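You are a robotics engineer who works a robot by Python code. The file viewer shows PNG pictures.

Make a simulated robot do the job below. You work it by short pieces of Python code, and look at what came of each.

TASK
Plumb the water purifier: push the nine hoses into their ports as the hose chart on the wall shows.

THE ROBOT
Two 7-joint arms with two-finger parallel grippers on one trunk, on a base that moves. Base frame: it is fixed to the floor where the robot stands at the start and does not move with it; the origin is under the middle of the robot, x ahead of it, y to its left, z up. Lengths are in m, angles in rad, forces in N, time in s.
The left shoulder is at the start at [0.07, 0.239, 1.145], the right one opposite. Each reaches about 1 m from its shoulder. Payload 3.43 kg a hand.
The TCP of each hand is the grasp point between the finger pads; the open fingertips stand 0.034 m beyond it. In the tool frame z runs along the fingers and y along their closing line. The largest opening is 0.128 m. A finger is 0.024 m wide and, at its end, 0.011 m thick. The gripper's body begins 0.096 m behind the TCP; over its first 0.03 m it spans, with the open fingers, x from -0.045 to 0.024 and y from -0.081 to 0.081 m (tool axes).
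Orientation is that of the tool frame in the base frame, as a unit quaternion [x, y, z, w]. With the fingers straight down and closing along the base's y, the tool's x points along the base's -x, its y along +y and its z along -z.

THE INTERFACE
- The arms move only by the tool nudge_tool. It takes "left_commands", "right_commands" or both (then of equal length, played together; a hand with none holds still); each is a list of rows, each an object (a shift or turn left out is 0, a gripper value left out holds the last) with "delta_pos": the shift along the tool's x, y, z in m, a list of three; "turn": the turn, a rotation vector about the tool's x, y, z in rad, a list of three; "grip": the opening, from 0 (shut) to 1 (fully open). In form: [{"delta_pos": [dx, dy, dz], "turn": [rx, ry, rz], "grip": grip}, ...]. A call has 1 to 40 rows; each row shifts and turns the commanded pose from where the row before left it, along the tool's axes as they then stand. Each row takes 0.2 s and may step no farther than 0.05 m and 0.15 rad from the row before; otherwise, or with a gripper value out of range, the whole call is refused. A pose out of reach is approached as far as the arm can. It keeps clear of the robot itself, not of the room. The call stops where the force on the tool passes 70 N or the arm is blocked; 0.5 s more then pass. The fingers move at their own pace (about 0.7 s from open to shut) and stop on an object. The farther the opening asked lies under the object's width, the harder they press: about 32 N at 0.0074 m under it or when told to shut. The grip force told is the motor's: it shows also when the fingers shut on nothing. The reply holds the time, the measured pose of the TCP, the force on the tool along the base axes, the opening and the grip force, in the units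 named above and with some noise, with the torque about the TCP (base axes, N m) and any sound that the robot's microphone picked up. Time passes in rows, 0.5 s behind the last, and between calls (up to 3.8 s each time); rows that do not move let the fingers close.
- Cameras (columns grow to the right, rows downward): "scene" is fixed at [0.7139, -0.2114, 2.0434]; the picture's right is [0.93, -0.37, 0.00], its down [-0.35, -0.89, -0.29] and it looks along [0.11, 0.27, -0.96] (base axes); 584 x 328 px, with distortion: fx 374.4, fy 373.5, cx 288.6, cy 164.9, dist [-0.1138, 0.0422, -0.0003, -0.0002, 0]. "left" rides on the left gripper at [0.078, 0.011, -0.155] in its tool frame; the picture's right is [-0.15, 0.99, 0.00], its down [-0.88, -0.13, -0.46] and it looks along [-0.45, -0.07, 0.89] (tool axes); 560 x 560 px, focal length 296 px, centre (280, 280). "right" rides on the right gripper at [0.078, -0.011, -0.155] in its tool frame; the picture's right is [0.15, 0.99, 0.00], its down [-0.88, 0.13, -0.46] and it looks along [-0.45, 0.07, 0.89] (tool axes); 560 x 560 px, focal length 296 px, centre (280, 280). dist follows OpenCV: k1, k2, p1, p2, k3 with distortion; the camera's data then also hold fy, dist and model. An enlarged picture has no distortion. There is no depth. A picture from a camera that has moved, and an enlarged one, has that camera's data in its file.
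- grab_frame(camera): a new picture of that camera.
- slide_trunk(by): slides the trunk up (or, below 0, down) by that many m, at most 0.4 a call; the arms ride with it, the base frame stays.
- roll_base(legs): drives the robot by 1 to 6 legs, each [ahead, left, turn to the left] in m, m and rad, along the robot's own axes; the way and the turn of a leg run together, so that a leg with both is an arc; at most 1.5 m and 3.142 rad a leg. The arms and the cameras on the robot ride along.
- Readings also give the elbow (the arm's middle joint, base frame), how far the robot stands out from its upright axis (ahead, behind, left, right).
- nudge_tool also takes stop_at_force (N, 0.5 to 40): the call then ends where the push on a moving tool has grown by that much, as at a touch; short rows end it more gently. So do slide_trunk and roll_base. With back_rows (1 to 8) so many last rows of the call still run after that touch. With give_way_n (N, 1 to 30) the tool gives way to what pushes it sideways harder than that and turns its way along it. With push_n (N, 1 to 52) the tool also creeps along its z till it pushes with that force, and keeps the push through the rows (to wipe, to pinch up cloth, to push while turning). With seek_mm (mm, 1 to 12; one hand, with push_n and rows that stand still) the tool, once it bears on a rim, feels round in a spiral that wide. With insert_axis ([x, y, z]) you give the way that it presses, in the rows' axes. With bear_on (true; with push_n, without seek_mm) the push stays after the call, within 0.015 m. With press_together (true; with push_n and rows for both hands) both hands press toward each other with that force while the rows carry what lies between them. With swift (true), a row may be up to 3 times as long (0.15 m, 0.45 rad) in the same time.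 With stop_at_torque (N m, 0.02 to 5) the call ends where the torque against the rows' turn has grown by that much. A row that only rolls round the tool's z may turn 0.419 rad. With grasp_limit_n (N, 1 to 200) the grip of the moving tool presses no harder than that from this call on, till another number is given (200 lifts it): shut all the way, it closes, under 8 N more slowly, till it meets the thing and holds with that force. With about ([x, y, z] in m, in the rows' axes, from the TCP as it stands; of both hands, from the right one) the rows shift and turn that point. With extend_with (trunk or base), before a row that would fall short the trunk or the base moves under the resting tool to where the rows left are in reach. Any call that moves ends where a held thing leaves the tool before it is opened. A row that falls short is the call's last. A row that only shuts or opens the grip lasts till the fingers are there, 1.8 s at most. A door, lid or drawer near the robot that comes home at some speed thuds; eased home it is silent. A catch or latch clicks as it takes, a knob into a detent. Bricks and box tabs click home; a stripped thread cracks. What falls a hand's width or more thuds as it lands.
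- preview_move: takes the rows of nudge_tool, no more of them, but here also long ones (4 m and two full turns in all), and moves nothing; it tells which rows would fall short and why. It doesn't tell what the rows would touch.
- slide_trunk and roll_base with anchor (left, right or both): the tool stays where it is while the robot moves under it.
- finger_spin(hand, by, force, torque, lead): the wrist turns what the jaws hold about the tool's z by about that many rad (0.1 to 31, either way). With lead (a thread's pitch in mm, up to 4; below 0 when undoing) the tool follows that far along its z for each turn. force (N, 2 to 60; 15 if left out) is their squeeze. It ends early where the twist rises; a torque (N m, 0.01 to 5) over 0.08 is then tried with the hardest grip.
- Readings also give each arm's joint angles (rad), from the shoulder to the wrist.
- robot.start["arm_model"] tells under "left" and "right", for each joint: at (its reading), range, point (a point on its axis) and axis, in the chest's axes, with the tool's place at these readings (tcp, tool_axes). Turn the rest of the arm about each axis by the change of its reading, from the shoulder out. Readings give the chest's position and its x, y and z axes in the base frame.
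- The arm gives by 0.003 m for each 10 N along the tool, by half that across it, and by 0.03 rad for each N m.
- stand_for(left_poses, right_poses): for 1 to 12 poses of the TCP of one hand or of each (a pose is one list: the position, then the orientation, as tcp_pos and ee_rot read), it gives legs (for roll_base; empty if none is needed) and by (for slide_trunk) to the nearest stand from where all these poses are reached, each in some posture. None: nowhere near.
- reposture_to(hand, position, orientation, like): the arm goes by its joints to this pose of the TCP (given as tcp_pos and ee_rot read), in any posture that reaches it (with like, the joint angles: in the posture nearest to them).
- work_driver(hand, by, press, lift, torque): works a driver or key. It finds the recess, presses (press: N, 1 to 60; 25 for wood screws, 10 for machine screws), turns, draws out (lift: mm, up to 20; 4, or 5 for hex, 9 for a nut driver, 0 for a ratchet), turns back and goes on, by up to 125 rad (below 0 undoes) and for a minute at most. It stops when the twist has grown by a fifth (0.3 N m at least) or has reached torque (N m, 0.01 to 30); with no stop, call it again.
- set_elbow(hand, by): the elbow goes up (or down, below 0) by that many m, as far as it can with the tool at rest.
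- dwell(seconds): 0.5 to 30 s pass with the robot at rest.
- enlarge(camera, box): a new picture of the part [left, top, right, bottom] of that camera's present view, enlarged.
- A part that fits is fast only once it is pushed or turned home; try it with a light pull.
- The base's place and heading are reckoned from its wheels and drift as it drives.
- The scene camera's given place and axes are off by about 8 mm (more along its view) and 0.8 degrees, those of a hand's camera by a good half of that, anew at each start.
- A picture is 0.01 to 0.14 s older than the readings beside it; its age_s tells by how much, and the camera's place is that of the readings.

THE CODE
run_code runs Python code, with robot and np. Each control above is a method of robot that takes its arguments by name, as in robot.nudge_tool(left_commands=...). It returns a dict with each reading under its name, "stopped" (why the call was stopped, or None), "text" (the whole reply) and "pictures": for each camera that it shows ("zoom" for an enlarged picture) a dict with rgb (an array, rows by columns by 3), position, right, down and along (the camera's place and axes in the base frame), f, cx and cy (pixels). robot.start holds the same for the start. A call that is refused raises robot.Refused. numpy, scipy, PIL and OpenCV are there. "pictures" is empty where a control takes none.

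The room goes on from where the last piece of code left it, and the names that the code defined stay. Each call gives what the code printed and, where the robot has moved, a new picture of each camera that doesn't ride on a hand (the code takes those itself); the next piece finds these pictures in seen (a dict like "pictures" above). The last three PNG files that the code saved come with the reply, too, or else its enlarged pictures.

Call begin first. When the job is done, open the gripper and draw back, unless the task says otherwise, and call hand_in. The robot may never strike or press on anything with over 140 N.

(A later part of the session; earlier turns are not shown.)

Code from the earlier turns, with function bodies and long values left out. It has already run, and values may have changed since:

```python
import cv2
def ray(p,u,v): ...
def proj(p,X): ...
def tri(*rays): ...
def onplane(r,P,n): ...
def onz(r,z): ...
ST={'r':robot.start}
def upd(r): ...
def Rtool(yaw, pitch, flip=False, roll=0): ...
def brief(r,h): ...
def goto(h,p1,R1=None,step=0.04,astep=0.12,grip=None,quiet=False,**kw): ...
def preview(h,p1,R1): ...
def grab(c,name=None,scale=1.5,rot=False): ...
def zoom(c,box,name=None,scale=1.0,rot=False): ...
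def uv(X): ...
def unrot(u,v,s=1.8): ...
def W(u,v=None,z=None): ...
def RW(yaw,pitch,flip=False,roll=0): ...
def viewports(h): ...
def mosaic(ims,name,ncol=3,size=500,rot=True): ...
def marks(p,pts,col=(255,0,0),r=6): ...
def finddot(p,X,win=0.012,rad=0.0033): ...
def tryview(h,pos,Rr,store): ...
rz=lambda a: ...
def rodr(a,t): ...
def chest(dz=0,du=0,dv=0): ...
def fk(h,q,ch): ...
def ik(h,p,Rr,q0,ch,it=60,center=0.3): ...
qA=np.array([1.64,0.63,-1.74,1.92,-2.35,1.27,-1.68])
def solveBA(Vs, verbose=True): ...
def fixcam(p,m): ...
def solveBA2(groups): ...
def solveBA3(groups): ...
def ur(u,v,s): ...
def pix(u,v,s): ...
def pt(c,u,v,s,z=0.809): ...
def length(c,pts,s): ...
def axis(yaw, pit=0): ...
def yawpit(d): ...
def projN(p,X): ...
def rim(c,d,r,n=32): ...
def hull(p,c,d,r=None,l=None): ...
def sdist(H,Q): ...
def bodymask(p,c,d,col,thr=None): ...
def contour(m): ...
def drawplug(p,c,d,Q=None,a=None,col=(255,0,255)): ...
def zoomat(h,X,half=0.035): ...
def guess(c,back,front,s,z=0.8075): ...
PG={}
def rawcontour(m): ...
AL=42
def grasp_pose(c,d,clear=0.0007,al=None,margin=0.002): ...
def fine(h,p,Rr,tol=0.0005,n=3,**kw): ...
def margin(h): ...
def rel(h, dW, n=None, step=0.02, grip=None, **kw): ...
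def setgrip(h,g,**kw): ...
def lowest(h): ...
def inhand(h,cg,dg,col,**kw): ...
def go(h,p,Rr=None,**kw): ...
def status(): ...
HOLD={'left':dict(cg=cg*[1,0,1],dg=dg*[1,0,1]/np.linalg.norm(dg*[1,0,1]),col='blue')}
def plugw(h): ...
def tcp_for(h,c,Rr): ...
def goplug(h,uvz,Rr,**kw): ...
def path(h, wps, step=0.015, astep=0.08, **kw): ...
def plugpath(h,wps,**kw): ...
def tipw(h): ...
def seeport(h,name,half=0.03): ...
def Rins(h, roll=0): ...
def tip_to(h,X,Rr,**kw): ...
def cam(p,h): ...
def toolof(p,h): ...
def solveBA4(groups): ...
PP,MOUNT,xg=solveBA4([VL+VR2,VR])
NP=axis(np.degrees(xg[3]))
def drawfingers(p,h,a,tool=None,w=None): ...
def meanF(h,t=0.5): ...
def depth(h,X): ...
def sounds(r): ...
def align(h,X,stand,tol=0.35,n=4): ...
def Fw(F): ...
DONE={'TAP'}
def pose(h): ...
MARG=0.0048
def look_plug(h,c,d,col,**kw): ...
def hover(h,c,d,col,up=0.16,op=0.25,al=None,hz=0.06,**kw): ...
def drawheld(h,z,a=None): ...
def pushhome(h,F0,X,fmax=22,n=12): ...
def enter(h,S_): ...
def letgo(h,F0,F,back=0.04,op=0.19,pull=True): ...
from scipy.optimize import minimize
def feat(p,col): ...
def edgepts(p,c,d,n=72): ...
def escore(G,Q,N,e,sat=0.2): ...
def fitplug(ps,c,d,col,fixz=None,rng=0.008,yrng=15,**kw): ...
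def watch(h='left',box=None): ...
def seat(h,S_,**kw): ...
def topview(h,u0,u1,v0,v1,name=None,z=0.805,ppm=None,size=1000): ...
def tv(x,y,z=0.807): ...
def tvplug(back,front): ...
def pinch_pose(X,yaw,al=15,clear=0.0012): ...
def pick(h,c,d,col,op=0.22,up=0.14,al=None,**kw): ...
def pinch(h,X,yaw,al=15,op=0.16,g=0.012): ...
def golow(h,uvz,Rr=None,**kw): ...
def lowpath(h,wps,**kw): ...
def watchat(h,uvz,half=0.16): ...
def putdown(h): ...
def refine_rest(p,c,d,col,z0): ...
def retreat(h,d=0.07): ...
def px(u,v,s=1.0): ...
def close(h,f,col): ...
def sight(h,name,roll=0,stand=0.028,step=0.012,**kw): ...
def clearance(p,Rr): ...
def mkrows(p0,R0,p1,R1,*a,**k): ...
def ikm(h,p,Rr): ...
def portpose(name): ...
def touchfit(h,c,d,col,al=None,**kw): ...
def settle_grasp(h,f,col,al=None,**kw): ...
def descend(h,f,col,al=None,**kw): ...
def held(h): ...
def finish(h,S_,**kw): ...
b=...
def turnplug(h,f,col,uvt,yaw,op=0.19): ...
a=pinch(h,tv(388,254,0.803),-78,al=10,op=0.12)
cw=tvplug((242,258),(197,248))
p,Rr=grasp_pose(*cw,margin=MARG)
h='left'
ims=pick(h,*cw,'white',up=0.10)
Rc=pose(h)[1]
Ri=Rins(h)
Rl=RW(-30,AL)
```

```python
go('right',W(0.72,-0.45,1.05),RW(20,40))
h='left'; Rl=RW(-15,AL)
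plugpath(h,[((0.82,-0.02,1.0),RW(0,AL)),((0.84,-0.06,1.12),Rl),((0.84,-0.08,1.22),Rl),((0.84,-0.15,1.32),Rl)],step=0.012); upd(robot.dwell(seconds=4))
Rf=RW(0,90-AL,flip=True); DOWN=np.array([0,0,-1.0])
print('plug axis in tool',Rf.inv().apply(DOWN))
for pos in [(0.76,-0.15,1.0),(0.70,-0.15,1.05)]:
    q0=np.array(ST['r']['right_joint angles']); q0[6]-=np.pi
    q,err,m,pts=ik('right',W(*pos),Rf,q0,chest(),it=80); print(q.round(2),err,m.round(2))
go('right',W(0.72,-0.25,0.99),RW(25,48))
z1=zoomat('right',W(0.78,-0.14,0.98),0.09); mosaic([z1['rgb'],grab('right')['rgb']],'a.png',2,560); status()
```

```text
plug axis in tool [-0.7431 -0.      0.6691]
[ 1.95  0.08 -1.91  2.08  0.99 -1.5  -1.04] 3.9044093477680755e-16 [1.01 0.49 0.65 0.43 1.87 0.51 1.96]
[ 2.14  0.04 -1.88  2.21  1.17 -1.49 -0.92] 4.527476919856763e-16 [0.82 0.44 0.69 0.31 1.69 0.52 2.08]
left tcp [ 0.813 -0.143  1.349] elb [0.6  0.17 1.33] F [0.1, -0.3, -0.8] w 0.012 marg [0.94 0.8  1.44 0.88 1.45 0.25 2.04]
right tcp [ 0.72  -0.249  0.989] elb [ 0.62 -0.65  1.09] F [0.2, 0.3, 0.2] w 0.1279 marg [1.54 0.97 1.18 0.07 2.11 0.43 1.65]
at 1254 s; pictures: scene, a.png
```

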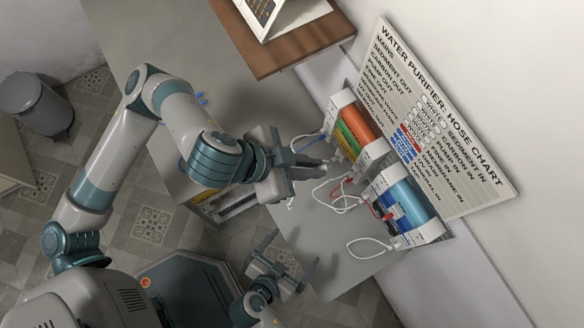

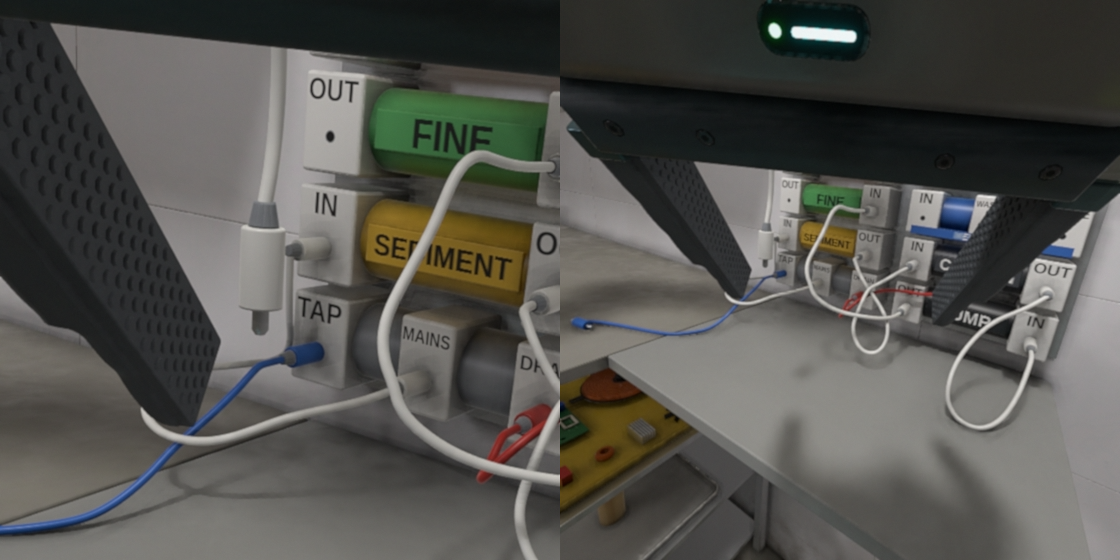

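```python
def fit3(ps,c,d,col,rng=0.006,tiltw=0.004,useabs=True,fixd=False):
    c0=np.array(c,float); d0=np.array(d,float); a=np.cross(d0,[0.3,0.9,0.1]);a/=np.linalg.norm(a);b=np.cross(d0,a)
    Fs=[feat(p,col) for p in ps]; SS=[p['f']/((c0-p['position'])@p['along'])/1000 for p in ps]
    def unp(x):
        dd=d0+(a*x[3]+b*x[4])*(0 if fixd else 0.05); return c0+x[:3]/1e3,dd/np.linalg.norm(dd)
    def es(G,Q,N,e):
        v=escore(G,Q,N,e,0.15); return np.maximum(v,-0.7*v) if (useabs and col=='white') else v
    rays=[]
    for p,F,s in zip(ps,Fs,SS):
        G=cv2.GaussianBlur(F,(0,0),0.5*s); Q,N=edgepts(p,c0,d0,48); g=np.arange(-rng*1e3,rng*1e3+.1,0.7)*s; GX,GY=np.meshgrid(g,g); off=np.c_[GX.ravel(),GY.ravel()]
        t=es(G,(Q[None]+off[:,None]).reshape(-1,2),np.tile(N,(len(off),1)),0.8*s).reshape(len(off),-1).mean(1); rays.append(ray(p,*(projN(p,c0[None])[0]+off[np.argmax(t)])))
    if len(ps)>1: X=tri(*rays)[0]
    else: o,dd=rays[0]; X=o+dd*((c0-o)@dd)
    x=np.r_[(X-c0)*1e3,0,0]
    for bl,e in [(0.45,0.7),(0.2,0.35)]:
        Gs=[cv2.GaussianBlur(F,(0,0),bl*s) for F,s in zip(Fs,SS)]
        fn=lambda x:-np.mean([es(G,*edgepts(p,*unp(x)),e*s).mean() for p,G,s in zip(ps,Gs,SS)])+tiltw*(x[3]**2+x[4]**2)
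        o=minimize(fn,x,method='Nelder-Mead',options=dict(initial_simplex=np.vstack([x,x+np.eye(5)*e*1.5]),xatol=0.03,fatol=1e-4,maxfev=600)); x=o.x
    c,d=unp(x); return dict(c=c,d=d,rms=-o.fun)
o,dd=ray(z1,*pix(262,268,1)); cH=o+dd*(0.014*z1['f']/43)/(dd@z1['along']); print(uv(cH))
v1=zoomat('right',cH,0.035); f=fit3([v1],cH,DOWN,'white',fixd=True); print(uv(f['c']),f['rms']); cH=f['c']
go('right',W(0.72,-0.50,1.12),RW(25,42))
q1,err,m,pts=ik('right',W(0.72,-0.50,1.12),RW(10,45),qA,chest()); print(q1,err,m)
q0=np.array(ST['r']['right_joint angles'])
print([uv(fk('right',q0+(q1-q0)*t,chest())[0]).round(2).tolist() for t in np.linspace(0,1,7)])
r=upd(robot.reposture_to(hand='right',position=list(W(0.72,-0.50,1.12)),orientation=list(RW(10,45).as_quat()),like=list(q1))); brief(r,'right'); print(r['right_joint angles'])
mosaic([drawplug(v1,f['c'],f['d'])],'a.png',1,400)
```

```text
[ 0.781  -0.1326  0.9814]
[ 0.786  -0.1306  0.9803] 0.48025336943735886
[ 1.9715  1.1916 -1.5427  2.4007 -1.8631  1.3446 -2.0467] 1.5995480421011995e-16 [0.9956 1.374  1.023  0.1126 0.9992 0.6625 0.9553]
[[0.72, -0.5, 1.12], [0.78, -0.47, 1.25], [0.74, -0.4, 1.35], [0.65, -0.33, 1.35], [0.6, -0.31, 1.25], [0.64, -0.37, 1.14], [0.72, -0.5, 1.12]]
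right t 1262.5 pos [0.7825, -0.3956, 1.1187] F [0.2, 0.3, 1.2] T [0.0, 0.0, 0.01] w 0.1279 gf 0.0 stop None
[1.918, 1.196, -1.456, 2.402, -1.845, 1.379, -2.061]
at 1263 s; pictures: scene, a.png
```

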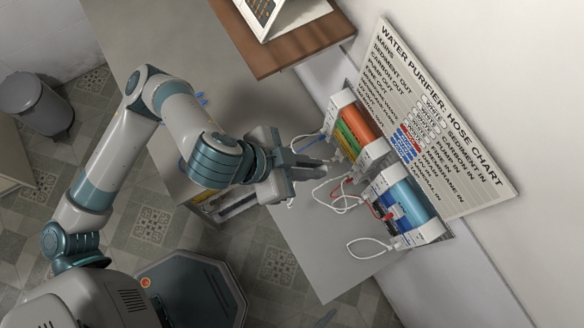

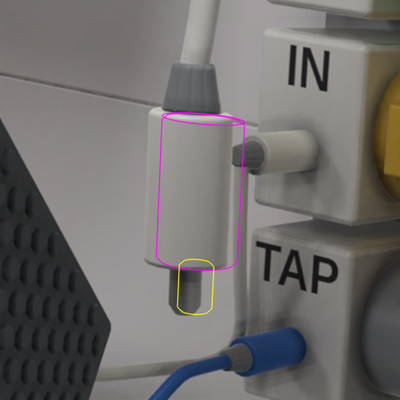

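```python
r1=ray(v1,*pix(190*1.4,188*1.4,1)); cH=r1[0]+r1[1]*(0.014*v1['f']/(88*1.4))/(r1[1]@v1['along']); print(uv(cH))
def spin(h,ang,**kw):
    n=int(np.ceil(abs(ang)/0.14)); rows=[{'turn':[0,0,float(ang/n)]}]*n
    t=robot.preview_move(**{h+'_commands':rows})['text']; assert 'every row' in t,t
    return upd(robot.nudge_tool(**{h+'_commands':rows},**kw))
h='right'; go(h,W(0.74,-0.42,1.06),RW(5,48),grip=0.3); spin(h,np.pi)
CG=np.array([-0.0014,0,0.0339])
pg=cH-Rf.apply(CG)
go(h,pg+Rf.apply([0,0,-0.07])+W(0,-0.12,0),Rf); go(h,pg+Rf.apply([0,0,-0.06]),Rf,step=0.015); upd(robot.dwell(seconds=1))
v2=zoomat(h,cH,0.035); f=fit3([v2],cH,DOWN,'white',rng=0.008,useabs=False,fixd=True); print(uv(f['c']),f['rms'])
X,e=tri(r1,(v2['position'],(f['c']-v2['position'])/np.linalg.norm(f['c']-v2['position']))); print(uv(X),e)
mosaic([drawplug(v2,X,DOWN),grab(h)['rgb']],'a.png',2,560,rot=False); status()
```

```text
[ 0.7644 -0.1485  0.9856]
[ 0.763  -0.1453  0.9859] 0.04938703312330846
[ 0.7649 -0.1463  0.9847] [0.001400965635473729, 0.0014009656354737265]
left tcp [ 0.814 -0.143  1.349] elb [0.6  0.17 1.33] F [-1.0, -0.3, -0.9] w 0.012 marg [0.94 0.8  1.45 0.87 1.46 0.24 2.04]
right tcp [ 0.696 -0.15   1.049] elb [ 0.64 -0.45  1.3 ] F [-0.3, 0.6, 0.8] w 0.0382 marg [1.   0.49 0.86 0.28 0.83 0.29 0.85]
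at 1275 s; pictures: scene, a.png
```

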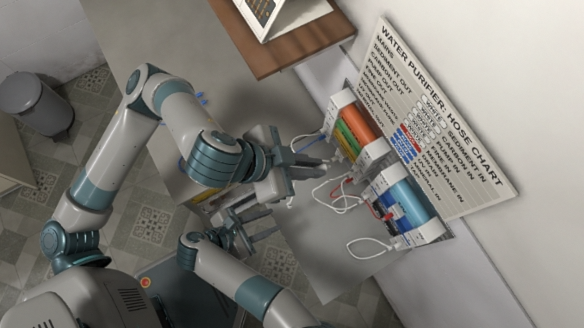

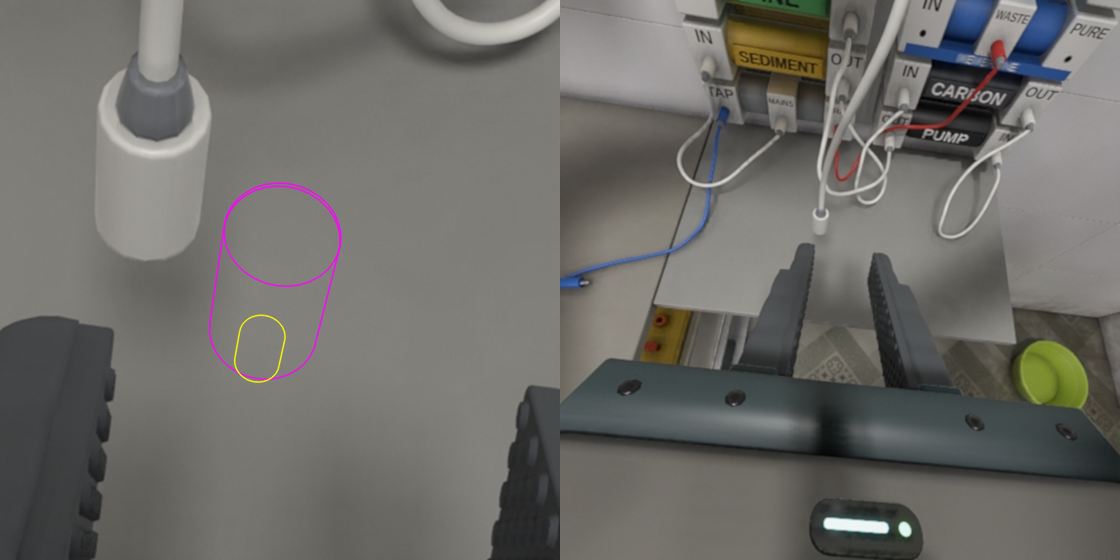

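```python
X,e=tri(ray(v1,*pix(187*1.4,188*1.4,1)),ray(v2,152,165)); print(uv(X),e)
v2=zoomat(h,X,0.035); f=fit3([v2],X,DOWN,'white',rng=0.005,useabs=False,fixd=True); print(uv(f['c']),f['rms'])
dd=f['c']-v2['position']; X,e=tri(ray(v1,*pix(187*1.4,188*1.4,1)),(v2['position'],dd/np.linalg.norm(dd))); print(uv(X),e); cH=X
mosaic([drawplug(v2,X,DOWN),drawplug(v1,X,DOWN)[::-1,::-1].copy()],'a.png',2,450,rot=False)
```

```text
[ 0.7828 -0.1297  0.9807] [0.0006263721251880118, 0.0006263721251880368]
[ 0.7798 -0.1293  0.9846] 0.7420303074348404
[ 0.7829 -0.1295  0.9807] [0.0006568201446170119, 0.0006568201446167642]
at 1275 s; pictures: a.png
```

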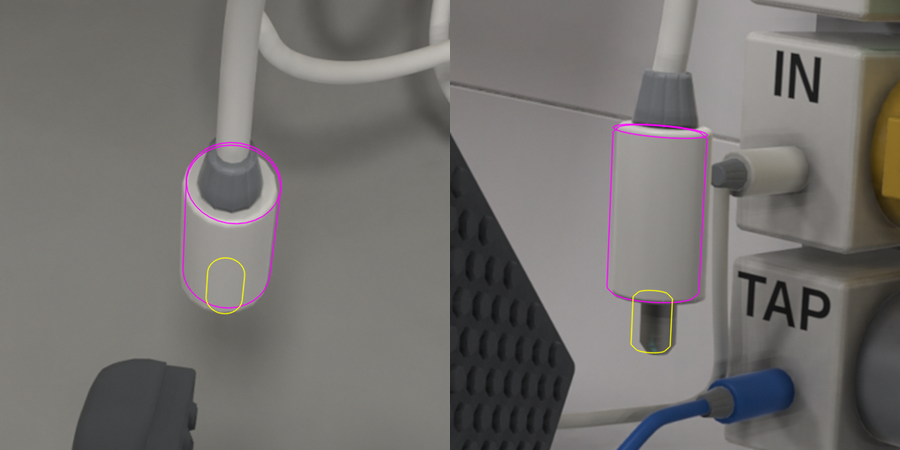

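```python
def seehang(h,cH,col):
    z=zoomat(h,cH,0.03); f=fit3([z],cH,DOWN,col,rng=0.004,useabs=False,fixd=True); dd=f['c']-z['position']
    X=onz((z['position'],dd),cH[2]); pT,RT=z['tool']; return X,RT.inv().apply(X-pT),z,f['rms']
def airgrasp(h,cH,col,Rf):
    go(h,cH-Rf.apply(CG)+Rf.apply([0,0,-0.03]),Rf,step=0.01,grip=0.3); upd(robot.dwell(seconds=0.5))
    for i in range(3):
        X,cg,z,sc=seehang(h,cH,col); print('  ',uv(X),(cg*1000).round(1),round(sc,2))
        if np.linalg.norm(cg-CG)<0.0012 or i==2: break
        rel(h,z['tool'][1].apply(cg-CG),step=0.006); upd(robot.dwell(seconds=0.5))
    a=drawplug(z,X,DOWN); r=setgrip(h,0.0); print('  w',r[h+'_width'],r[h+'_wrist_force'])
    HOLD[h]=dict(cg=cg*[1,0,1],dg=z['tool'][1].inv().apply(DOWN)*[1,0,1],col=col); HOLD[h]['dg']/=np.linalg.norm(HOLD[h]['dg'])
    return [a,held(h)]
ims=airgrasp('right',cH,'white',Rf); mosaic(ims,'a.png',2,500); status()
```

```text
[ 0.7822 -0.1297  0.9807] [-3.1  0.5 64.8] 0.79
   [ 0.7802 -0.13    0.9807] [-1.3 -0.1 33.4] 0.7
  w 0.0118 [-0.8, 0.9, -0.4]
left tcp [ 0.814 -0.143  1.349] elb [0.61 0.17 1.34] F [0.6, 0.0, 0.1] w 0.012 marg [0.94 0.8  1.45 0.87 1.46 0.24 2.04]
right tcp [ 0.757 -0.13   1.004] elb [ 0.66 -0.44  1.27] F [-0.8, 0.9, -0.4] w 0.0118 marg [1.09 0.47 0.75 0.45 0.69 0.4  0.95]
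at 1280 s; pictures: scene, a.png
```

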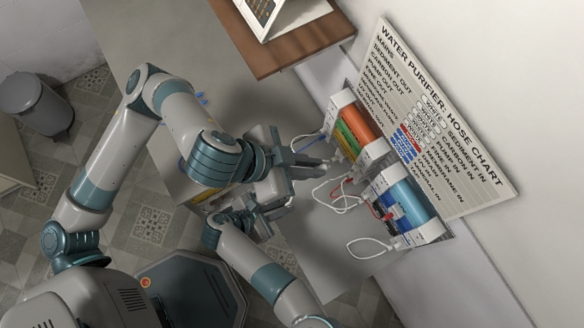

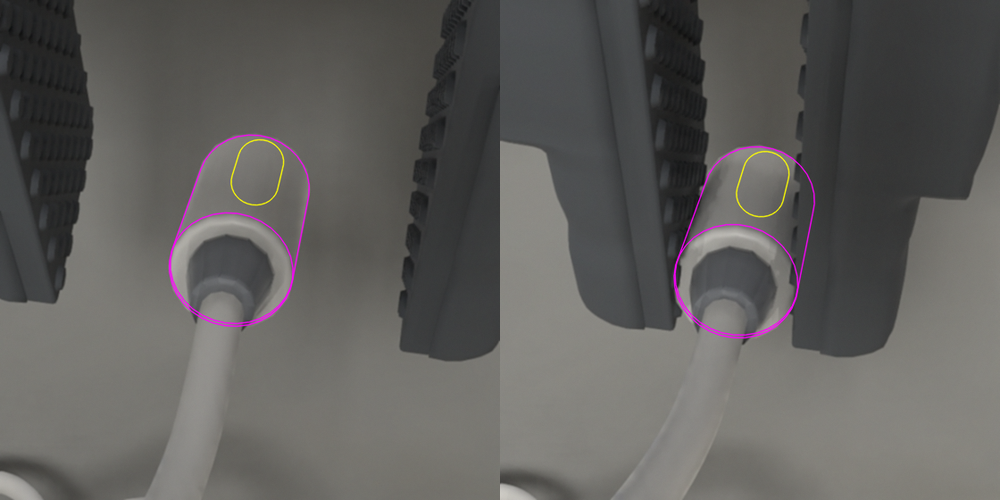

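```python
def gap(): 
    a,da=plugw('left');b,db=plugw('right'); return np.linalg.norm((a-da*0.021)-(b-db*0.021)).round(3)
Rl=RW(-10,AL)
plugpath('left',[((0.85,-0.08,1.27),Rl),((0.88,-0.01,1.16),Rl)],step=0.012); print(gap())
goplug('right',(0.80,-0.22,1.0),Rf,step=0.012); print(gap())
r=spin('right',-np.pi/2); a=held('right'); print(r['right_wrist_force'],r['left_wrist_force']); s1=zoom('scene',[230,110,370,250])['rgb']
r=spin('right',-np.pi/2); b=held('right'); print(r['right_wrist_force'],r['left_wrist_force'],gap(),yawpit(plugw('right')[1]))
mosaic([a,b,held('left'),grab('left')['rgb']],'a.png',2,480); status()
```

```text
Traceback (most recent call last):
  File "code115", line 5, in <module>
    plugpath('left',[((0.85,-0.08,1.27),Rl),((0.88,-0.01,1.16),Rl)],step=0.012); print(gap())
    ~~~~~~~~^^^^^^^^^^^^^^^^^^^^^^^^^^^^^^^^^^^^^^^^^^^^^^^^^^^^^^^^^^^^^^^^^^^
  File "code34", line 14, in plugpath
    def plugpath(h,wps,**kw): return path(h,[(tcp_for(h,W(*x),Rr),Rr) for x,Rr in wps],**kw)
                                     ~~~~^^^^^^^^^^^^^^^^^^^^^^^^^^^^^^^^^^^^^^^^^^^^^^^^^^^
  File "code34", line 7, in path
    rows+=mkrows(p0,R0,np.array(p1),R1,step,astep); p0,R0=np.array(p1),R1
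          ~~~~~~^^^^^^^^^^^^^^^^^^^^^^^^^^^^^^^^^^
  File "code80", line 17, in mkrows
    if c<0.015 and c<c0-0.001: raise RuntimeError('clearance %.3f at %s'%(c,uv(p0+(p1-p0)*t)))
                               ^^^^^^^^^^^^^^^^^^^^^^^^^^^^^^^^^^^^^^^^^^^^^^^^^^^^^^^^^^^^^^^
RuntimeError: clearance 0.014 at [ 0.8445 -0.0338  1.2304]
at 1280 s; pictures: none, as the robot has not moved
```

```python
Rl=RW(-5,AL)
plugpath('left',[((0.85,-0.10,1.27),Rl),((0.88,-0.05,1.17),Rl)],step=0.012); print(gap())
goplug('right',(0.80,-0.24,1.0),Rf,step=0.012); print(gap())
r=spin('right',-np.pi/2); a=held('right'); print(r['right_wrist_force'],r['left_wrist_force'])
r=spin('right',-np.pi/2); b=held('right'); print(r['right_wrist_force'],r['left_wrist_force'],gap(),yawpit(plugw('right')[1]))
mosaic([a,b,held('left'),grab('left')['rgb']],'a.png',2,480); status()
```

```text
0.203
0.249
[0.5, 0.3, 0.4] [0.7, -0.7, -0.4]
[0.0, 0.2, 0.3] [-0.3, 0.6, -0.6] 0.267 (np.float64(0.07847588675173663), np.float64(6.293027830649161))
left tcp [ 0.856 -0.049  1.197] elb [0.59 0.26 1.25] F [-0.3, 0.6, -0.6] w 0.012 marg [1.12 1.04 1.28 0.63 1.62 0.39 1.89]
right tcp [ 0.777 -0.24   1.024] elb [ 0.59 -0.5   1.41] F [0.0, 0.2, 0.3] w 0.0123 marg [0.69 0.58 0.33 0.29 0.72 0.87 2.08]
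at 1294 s; pictures: scene, a.png
```

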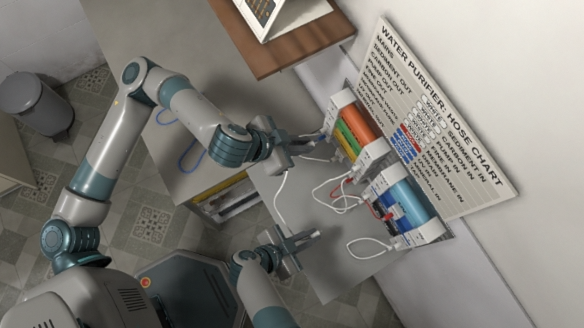

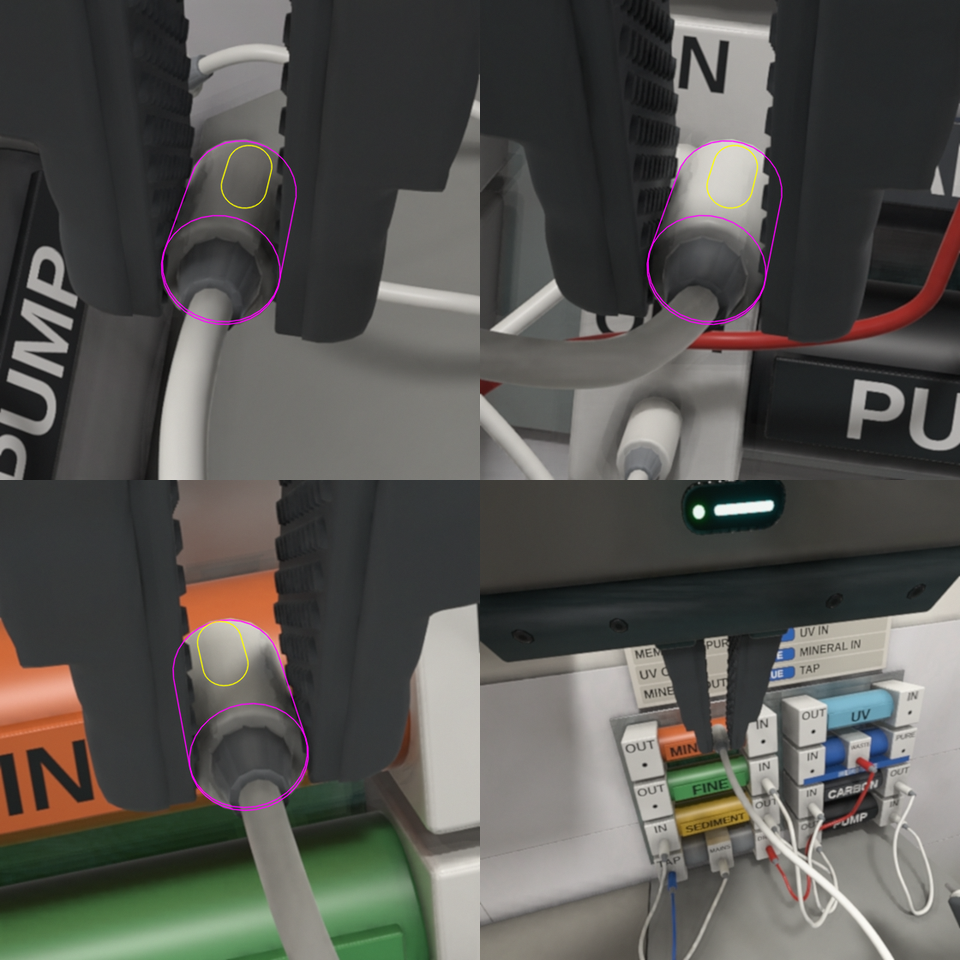

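```python
r=upd(robot.set_elbow(hand='right',by=-0.15))
goplug('right',(0.86,-0.215,1.06),Rins('right'),step=0.012); print(gap())
goplug('left',(0.90,0.01,1.06),Rins('left'),step=0.012); print(gap())
goplug('right',(0.92,-0.205,1.05),Rins('right'),step=0.012); print(gap())
h='left'; S_=sight(h,'FINE_OUT'); print(gap(),meanF('left'))
mosaic([S_['im'],held('right'),grab('right')['rgb']],'a.png',3,480); status()
```

```text
0.2
0.228
0.218
   FINE_OUT seen-model [-0.   0.3  0.4] port-tip [27.7 -4.2  0.8]
0.252 [-0.15  0.17 -0.08]
left tcp [0.94  0.039 1.044] elb [0.58 0.3  1.16] F [-0.4, -0.2, 0.1] w 0.0121 marg [1.37 1.15 1.17 0.75 1.85 0.63 1.96]
right tcp [ 0.897 -0.207  1.073] elb [ 0.64 -0.54  1.28] F [0.5, -0.6, 0.4] w 0.0123 marg [1.07 0.69 0.83 0.79 0.85 0.64 1.38]
at 1305 s; pictures: scene, a.png
```

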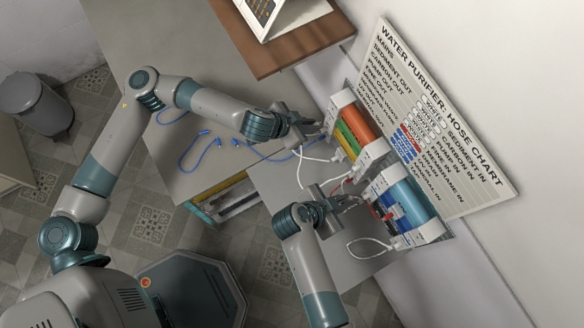

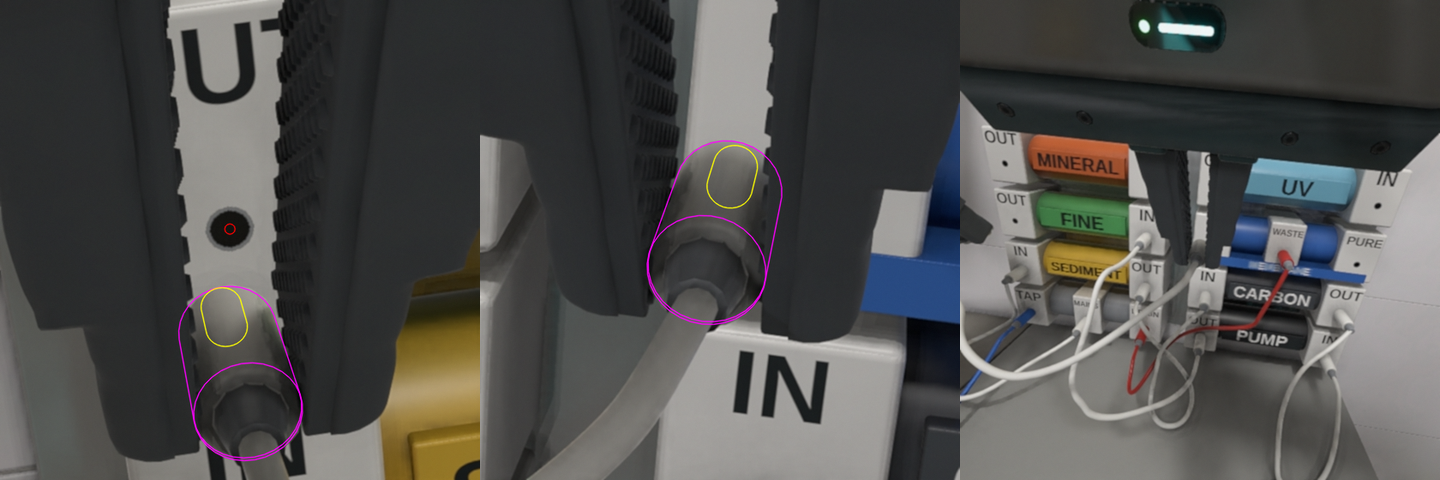

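```python
ok,im=seat(h,S_,back=0.03); print(ok)
if ok:
    rel(h,W(-0.07,0.0,0.005),step=0.012); go(h,W(0.78,0.10,1.06),RW(-45,45))
    h='right'; S_=sight(h,'MEM_IN'); print(meanF(h))
    mosaic([im,S_['im'],watchat('left',(0.95,-0.12,0.99),0.15)],'a.png',3,480)
```

```text
entered [ 4.1 -1.1  0.7] [-2.7  1.8  1.2] []
    [ 3.5 -1.   0.6] [-3.8  1.3 -0.8]  []
    [ 4.6 -0.9 -0. ] [-7.8  2.1 -0. ]  []
    [ 5.9 -0.   0.3] [-10.5   0.8  -1.4]  []
    [ 8.3 -0.5  0.5] [-8.9  0.8 -1.2]  ['heard: snap']
   pull [3.4 0.1 1. ] moved 0.0 mm
Traceback (most recent call last):
  File "code52", line 8, in seat
    im=letgo(h,F0,F,**kw); DONE.add(S_['name']); return True,im
  File "code44", line 60, in letgo
    setgrip(h,op); pT,RT=pose(h); r=rel(h,RT.apply([0,0,-back]),step=0.01,stop_at_force=8)
                                    ~~~^^^^^^^^^^^^^^^^^^^^^^^^^^^^^^^^^^^^^^^^^^^^^^^^^^^
  File "code28", line 6, in rel
    rows=mkrows(p0,R0,p0+dW,R0,grip=grip,n=n)
  File "code80", line 17, in mkrows
    if c<0.015 and c<c0-0.001: raise RuntimeError('clearance %.3f at %s'%(c,uv(p0+(p1-p0)*t)))
                               ^^^^^^^^^^^^^^^^^^^^^^^^^^^^^^^^^^^^^^^^^^^^^^^^^^^^^^^^^^^^^^^
RuntimeError: clearance 0.015 at [0.9584 0.0354 1.0685]
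at 1318 s; pictures: scene
```

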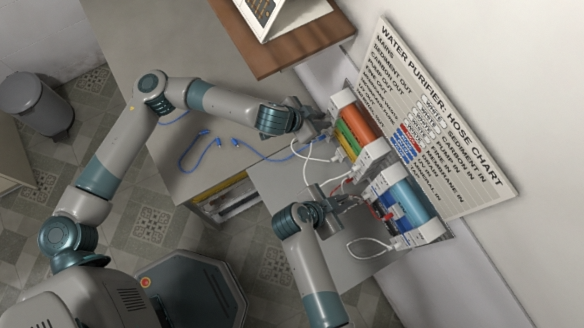

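```python
DONE.add('FINE_OUT'); h='left'
rel(h,W(-0.025,0.0,0.014),step=0.008,stop_at_force=6); im=zoomat(h,PP['FINE_OUT']-NP*0.015,0.04)['rgb']
rel(h,W(-0.07,0.0,0.012),step=0.012,stop_at_force=6); go(h,W(0.78,0.10,1.05),RW(-45,45))
h='right'; S_=sight(h,'MEM_IN'); print(meanF(h))
mosaic([im,S_['im'],watchat('left',(0.95,-0.12,0.99),0.15)],'a.png',3,480)
```

```text
MEM_IN seen-model [-0.   0.   0.1] port-tip [28.3  3.7 -0.2]
[ 0.08 -0.03 -0.19]
at 1327 s; pictures: scene, a.png
```

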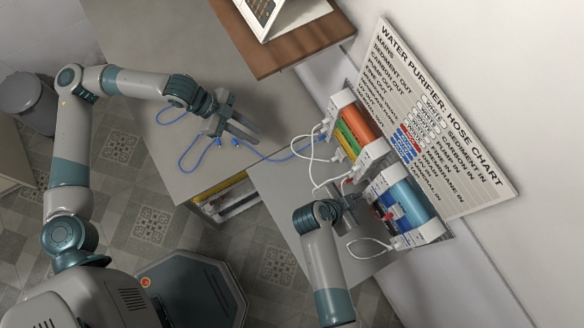

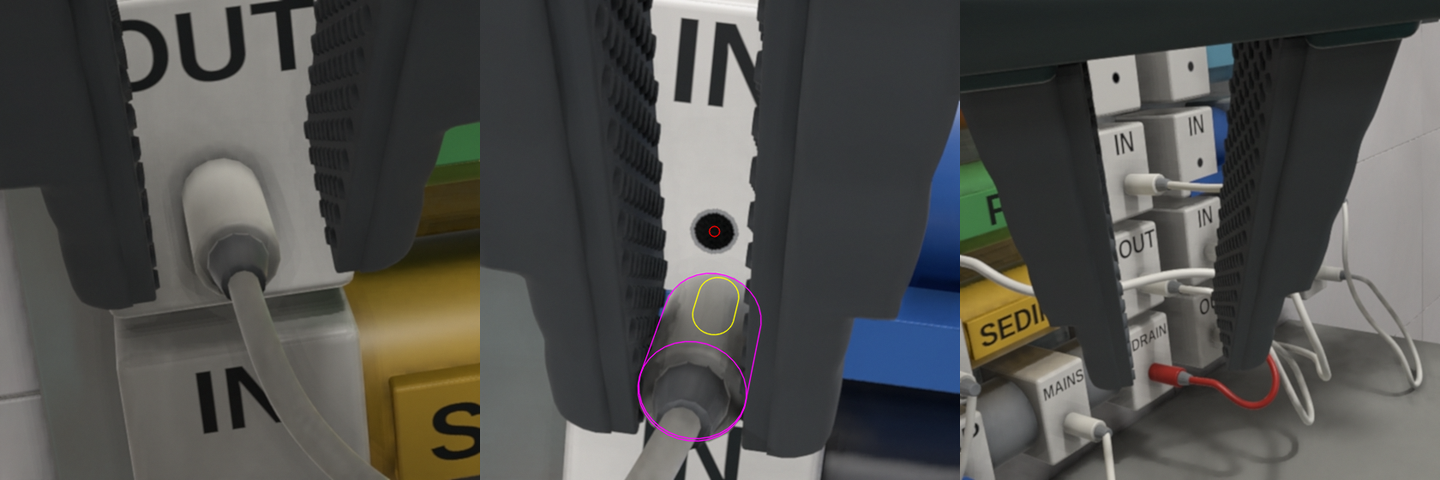

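```python
setgrip('left',1.0)
ok,im=seat(h,S_); print(ok)
if ok:
    retreat(h); go(h,W(0.76,-0.42,1.10),RW(15,42),grip=1.0)
    mosaic([im,watchat('right',(0.95,-0.15,0.97),0.25)],'a.png',2,560)
    go('left',W(0.70,0.30,1.05),RW(0,0)); topview('left',0.56,0.86,0.08,0.50,'b.png',size=700)
```

```text
entered [ 5.  -0.2 -0.5] [-2.  -0.4  0.5] []
    [ 4.4 -0.3 -0.7] [-5.4 -1.7 -3.7]  []
    [ 5.2 -0.2  1.1] [-7.7 -2.3 -1.8]  []
    [ 6.3 -0.3  0.6] [-9.8 -2.9 -1.8]  []
    [ 6.7 -0.1  0.5] [-13.4  -3.   -1.7]  []
    [10.3 -0.   1. ] [-10.9  -0.9  -2.3]  ['heard: snap']
   pull [ 3.4 -0.6 -1.2] moved 0.4 mm
True
at 1352 s; pictures: scene, a.png, b.png
```

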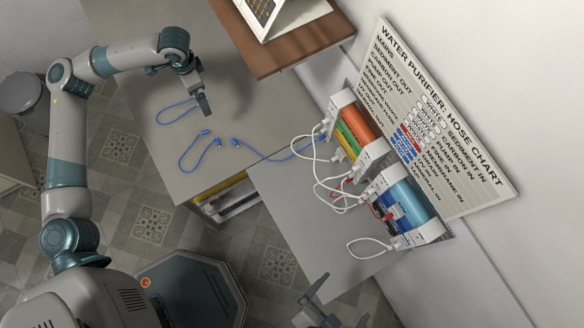

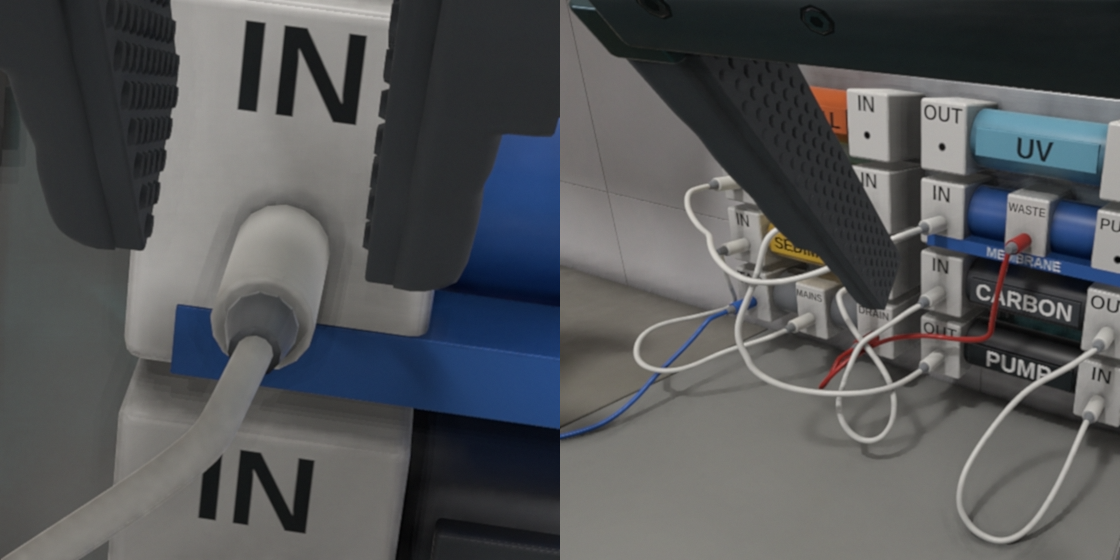

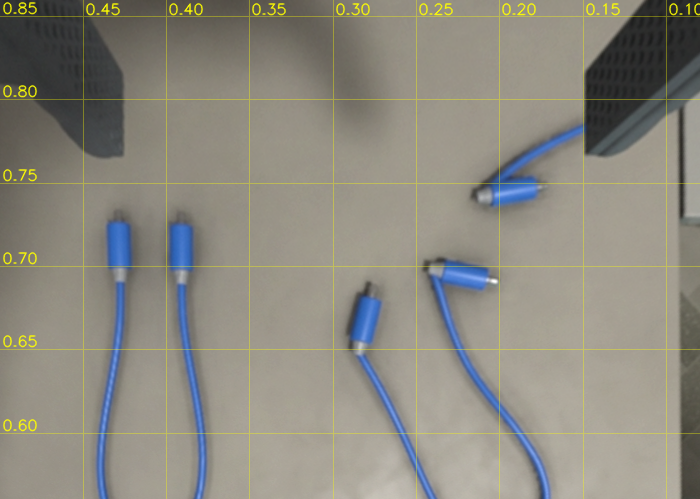

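```python
PG['B3l']=tvplug((120,265),(119,223));PG['B3r']=tvplug((181,268),(181,226));PG['B1a']=tvplug((361,338),(369,299))
h='left'
ims=pick(h,*PG['B1a'],'blue',up=0.10); Rl=RW(-15,AL)
plugpath(h,[((0.68,0.27,0.95),Rl),((0.70,0.25,1.10),Rl),((0.72,0.22,1.24),Rl),((0.76,0.02,1.30),Rl),((0.80,-0.10,1.33),Rl),((0.84,-0.22,1.33),Rl)],step=0.015); upd(robot.dwell(seconds=5))
ims.append(held(h))
go('right',W(0.74,-0.36,0.99),RW(25,48))
z1=zoomat('right',W(0.78,-0.20,0.99),0.07); mosaic(ims[1:]+[z1['rgb']],'a.png',3,560); status()
```

```text
plug [0.6669 0.2802 0.807 ] yaw -13.8 rms 0.78 moved [-1.7 -1.2  0. ]
  touch True z 0.8007 shift [-2.4 -1.   1.1] cg [ 0.5 -0.4 36. ] pitch 0.0 dy -0.02 score 0.84
  touch True z 0.8013 shift [-0.3  0.1 -0.8] cg [ 0.5 -0.3 36. ] pitch 0.0 dy -0.02 score 0.84
  width 0.0127 0.0127 None
left tcp [ 0.817 -0.218  1.357] elb [0.6  0.12 1.37] F [-0.2, 0.3, -0.9] w 0.0127 marg [0.86 0.66 1.33 1.   1.42 0.33 2.  ]
right tcp [ 0.74  -0.359  0.989] elb [ 0.53 -0.76  1.19] F [-0.3, 0.1, 0.5] w 0.1276 marg [1.23 1.32 0.81 0.06 0.5  0.86 1.18]
at 1388 s; pictures: scene, a.png
```

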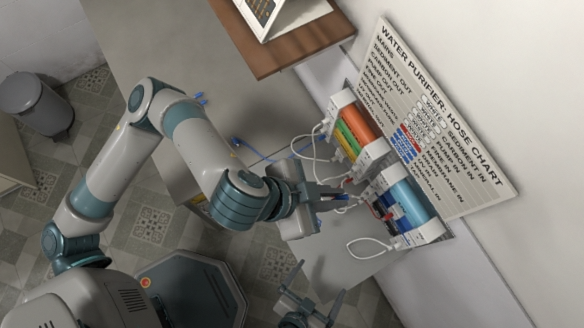

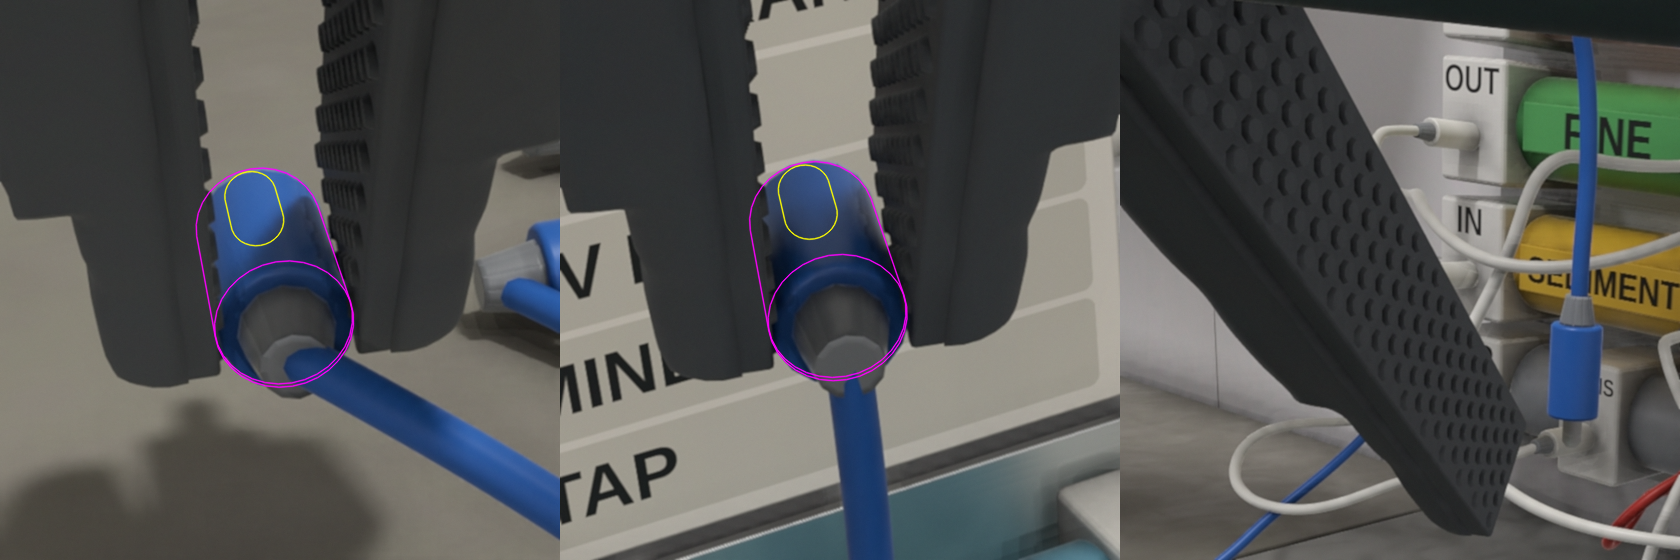

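```python
goplug('left',(0.82,-0.22,1.35),Rl,step=0.005); upd(robot.dwell(seconds=6))
def sidefit(cH,col):
    out=[]
    for i in range(3):
        v=zoomat('right',cH,0.04); f=fit3([v],cH,DOWN,col,rng=0.02 if i==0 else 0.006,fixd=(i==0)); cH=f['c']; print('  ',uv(cH),f['d'].round(3),round(f['rms'],2)); upd(robot.dwell(seconds=0.6))
    return v,f
v1,f1=sidefit(W(0.80,-0.215,0.98),'blue')
mosaic([drawplug(v1,f1['c'],f1['d'])],'a.png',1,450)
```

```text
[ 0.8136 -0.2171  0.9844] [ 0.  0. -1.] 1.0
   [ 0.8118 -0.219   0.9847] [ 0.001 -0.012 -1.   ] 1.0
   [ 0.8121 -0.2187  0.9847] [ 0.    -0.009 -1.   ] 1.0
at 1398 s; pictures: scene, a.png
```

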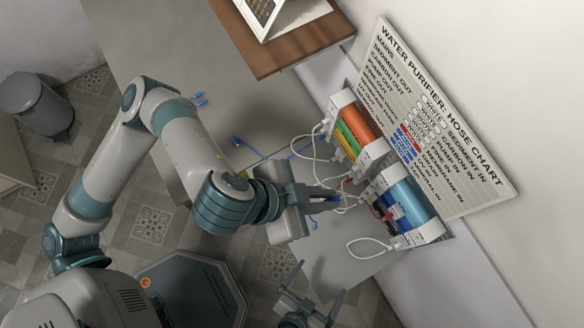

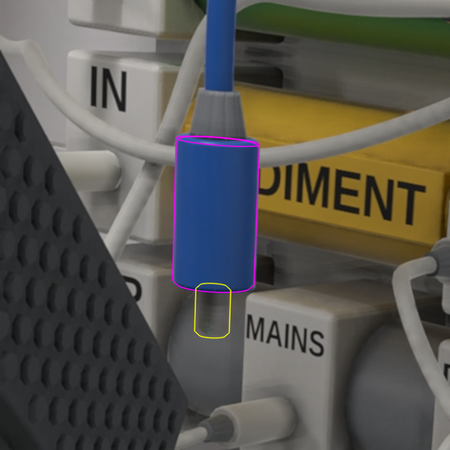

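```python
def flipgrab(v1,f1,col):
    h='right'; cH=f1['c']; d1=cH-v1['position']; d1/=np.linalg.norm(d1)
    go(h,W(0.76,-0.44,1.06),RW(5,48),grip=0.3); spin(h,np.pi)
    pg=cH-Rf.apply(CG)
    go(h,pg+Rf.apply([0,0,-0.07])+W(0,-0.10,0),Rf); go(h,pg+Rf.apply([0,0,-0.06]),Rf,step=0.015); upd(robot.dwell(seconds=1))
    v2=zoomat(h,cH,0.04); f=fit3([v2],cH,DOWN,col,rng=0.015,useabs=False,fixd=True); d2=f['c']-v2['position']
    X,e=tri((v1['position'],d1),(v2['position'],d2/np.linalg.norm(d2))); print('  hang',uv(X),e,f['rms']); assert f['rms']>0.5 and e[0]<0.002
    return [drawplug(v2,X,DOWN)]+airgrasp(h,X,col,Rf)
ims=flipgrab(v1,f1,'blue'); mosaic(ims,'a.png',3,450); status()
```

```text
hang [ 0.8091 -0.2186  0.984 ] [0.0023770475595166676, 0.0023770475595167955] 0.9155912976205717
Traceback (most recent call last):
  File "code123", line 10, in <module>
    ims=flipgrab(v1,f1,'blue'); mosaic(ims,'a.png',3,450); status()
  File "code123", line 8, in flipgrab
    X,e=tri((v1['position'],d1),(v2['position'],d2/np.linalg.norm(d2))); print('  hang',uv(X),e,f['rms']); assert f['rms']>0.5 and e[0]<0.002
                                                                                                                  ^^^^^^^^^^^^^^^^^^^^^^^^^^^
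AssertionError
at 1410 s; pictures: scene, 3283_zoom.png
```

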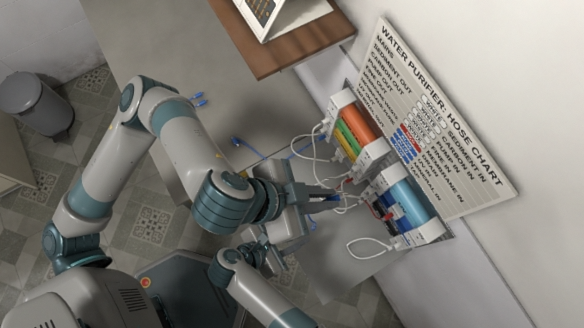

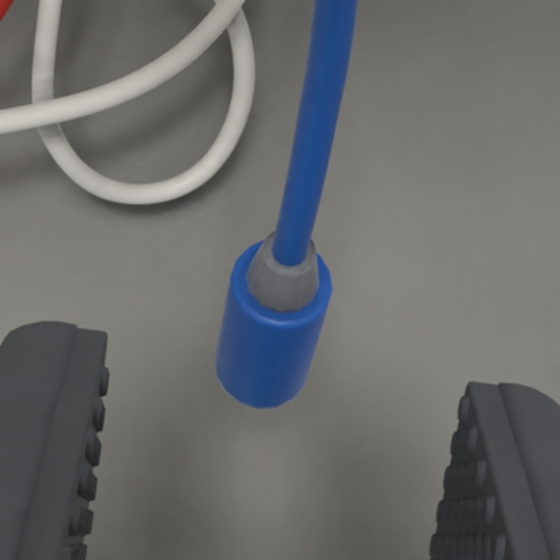

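```python
h='right'; cH=W(0.8091,-0.2186,0.9845)
for i in range(5):
    v2=zoomat(h,cH,0.035); f=fit3([v2],cH,DOWN,'blue',rng=0.008,useabs=False,fixd=True); print(uv(f['c']),uv(onz((v2['position'],f['c']-v2['position']),0.9845)),round(f['rms'],2),uv(plugw('left')[0])); upd(robot.dwell(seconds=0.5))
```

```text
[ 0.807  -0.2172  0.9839] [ 0.8066 -0.2171  0.9845] 0.92 [ 0.8207 -0.2181  1.3488]
[ 0.807  -0.2172  0.9839] [ 0.8066 -0.2171  0.9845] 0.92 [ 0.8207 -0.2181  1.3488]
[ 0.807  -0.2172  0.9839] [ 0.8067 -0.2172  0.9845] 0.92 [ 0.8207 -0.2181  1.3488]
[ 0.807  -0.2172  0.984 ] [ 0.8067 -0.2172  0.9845] 0.91 [ 0.8207 -0.2182  1.3488]
[ 0.8074 -0.2172  0.9832] [ 0.8067 -0.2172  0.9845] 0.92 [ 0.8207 -0.2182  1.3488]
at 1412 s; pictures: scene, 3294_zoom.png, 3298_zoom.png, 3302_zoom.png
```

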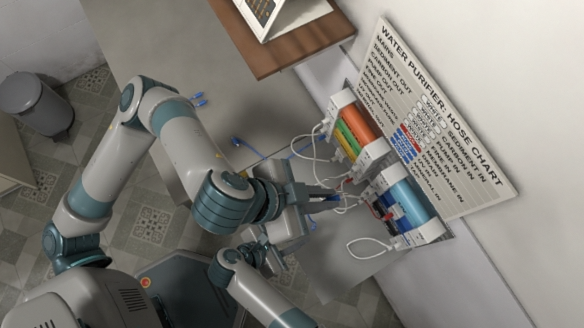

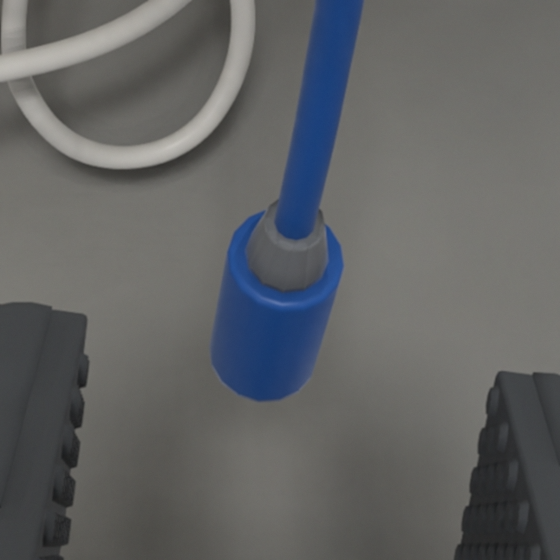

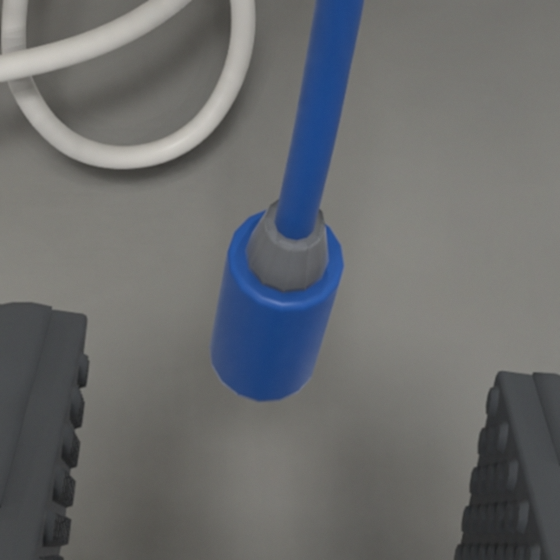

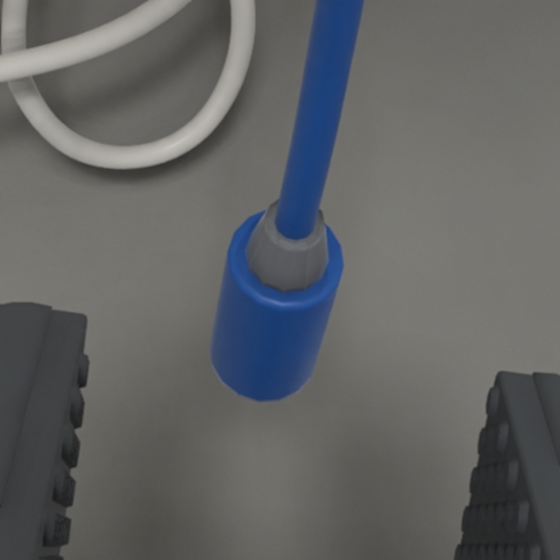

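```python
ims=airgrasp('right',W(0.8067,-0.2172,0.9842),'blue',Rf); assert 0.0105<ST['r']['right_width']<0.014
Rl=RW(-5,AL)
plugpath('left',[((0.84,-0.18,1.28),Rl),((0.88,-0.135,1.18),Rl)],step=0.012); print(gap())
goplug('right',(0.81,-0.33,1.01),Rf,step=0.012); print(gap())
r=spin('right',-np.pi); print(r['right_wrist_force'],r['left_wrist_force'],gap(),yawpit(plugw('right')[1]))
mosaic([ims[1],held('right'),held('left')],'a.png',3,450); status()
```

```text
[ 0.8084 -0.2176  0.9842] [-0.4  0.8 66.2] 0.91
   [ 0.8077 -0.2185  0.9842] [-1.3  0.4 32.7] 0.9
   [ 0.8073 -0.2184  0.9842] [-2.  -0.1 34.4] 0.9
  w 0.0123 [-0.5, 0.1, 0.1]
0.201
0.25
[-1.3, 0.4, 0.6] [-0.4, -0.7, 0.3] 0.267 (np.float64(0.07403689423704969), np.float64(6.222130305478343))
left tcp [ 0.857 -0.136  1.207] elb [0.62 0.19 1.29] F [-0.4, -0.7, 0.3] w 0.0127 marg [1.04 0.85 1.19 0.72 1.6  0.4  1.77]
right tcp [ 0.786 -0.331  1.034] elb [ 0.57 -0.62  1.37] F [-1.3, 0.4, 0.6] w 0.0122 marg [0.73 0.88 0.36 0.21 0.65 0.83 1.87]
at 1430 s; pictures: scene, a.png
```

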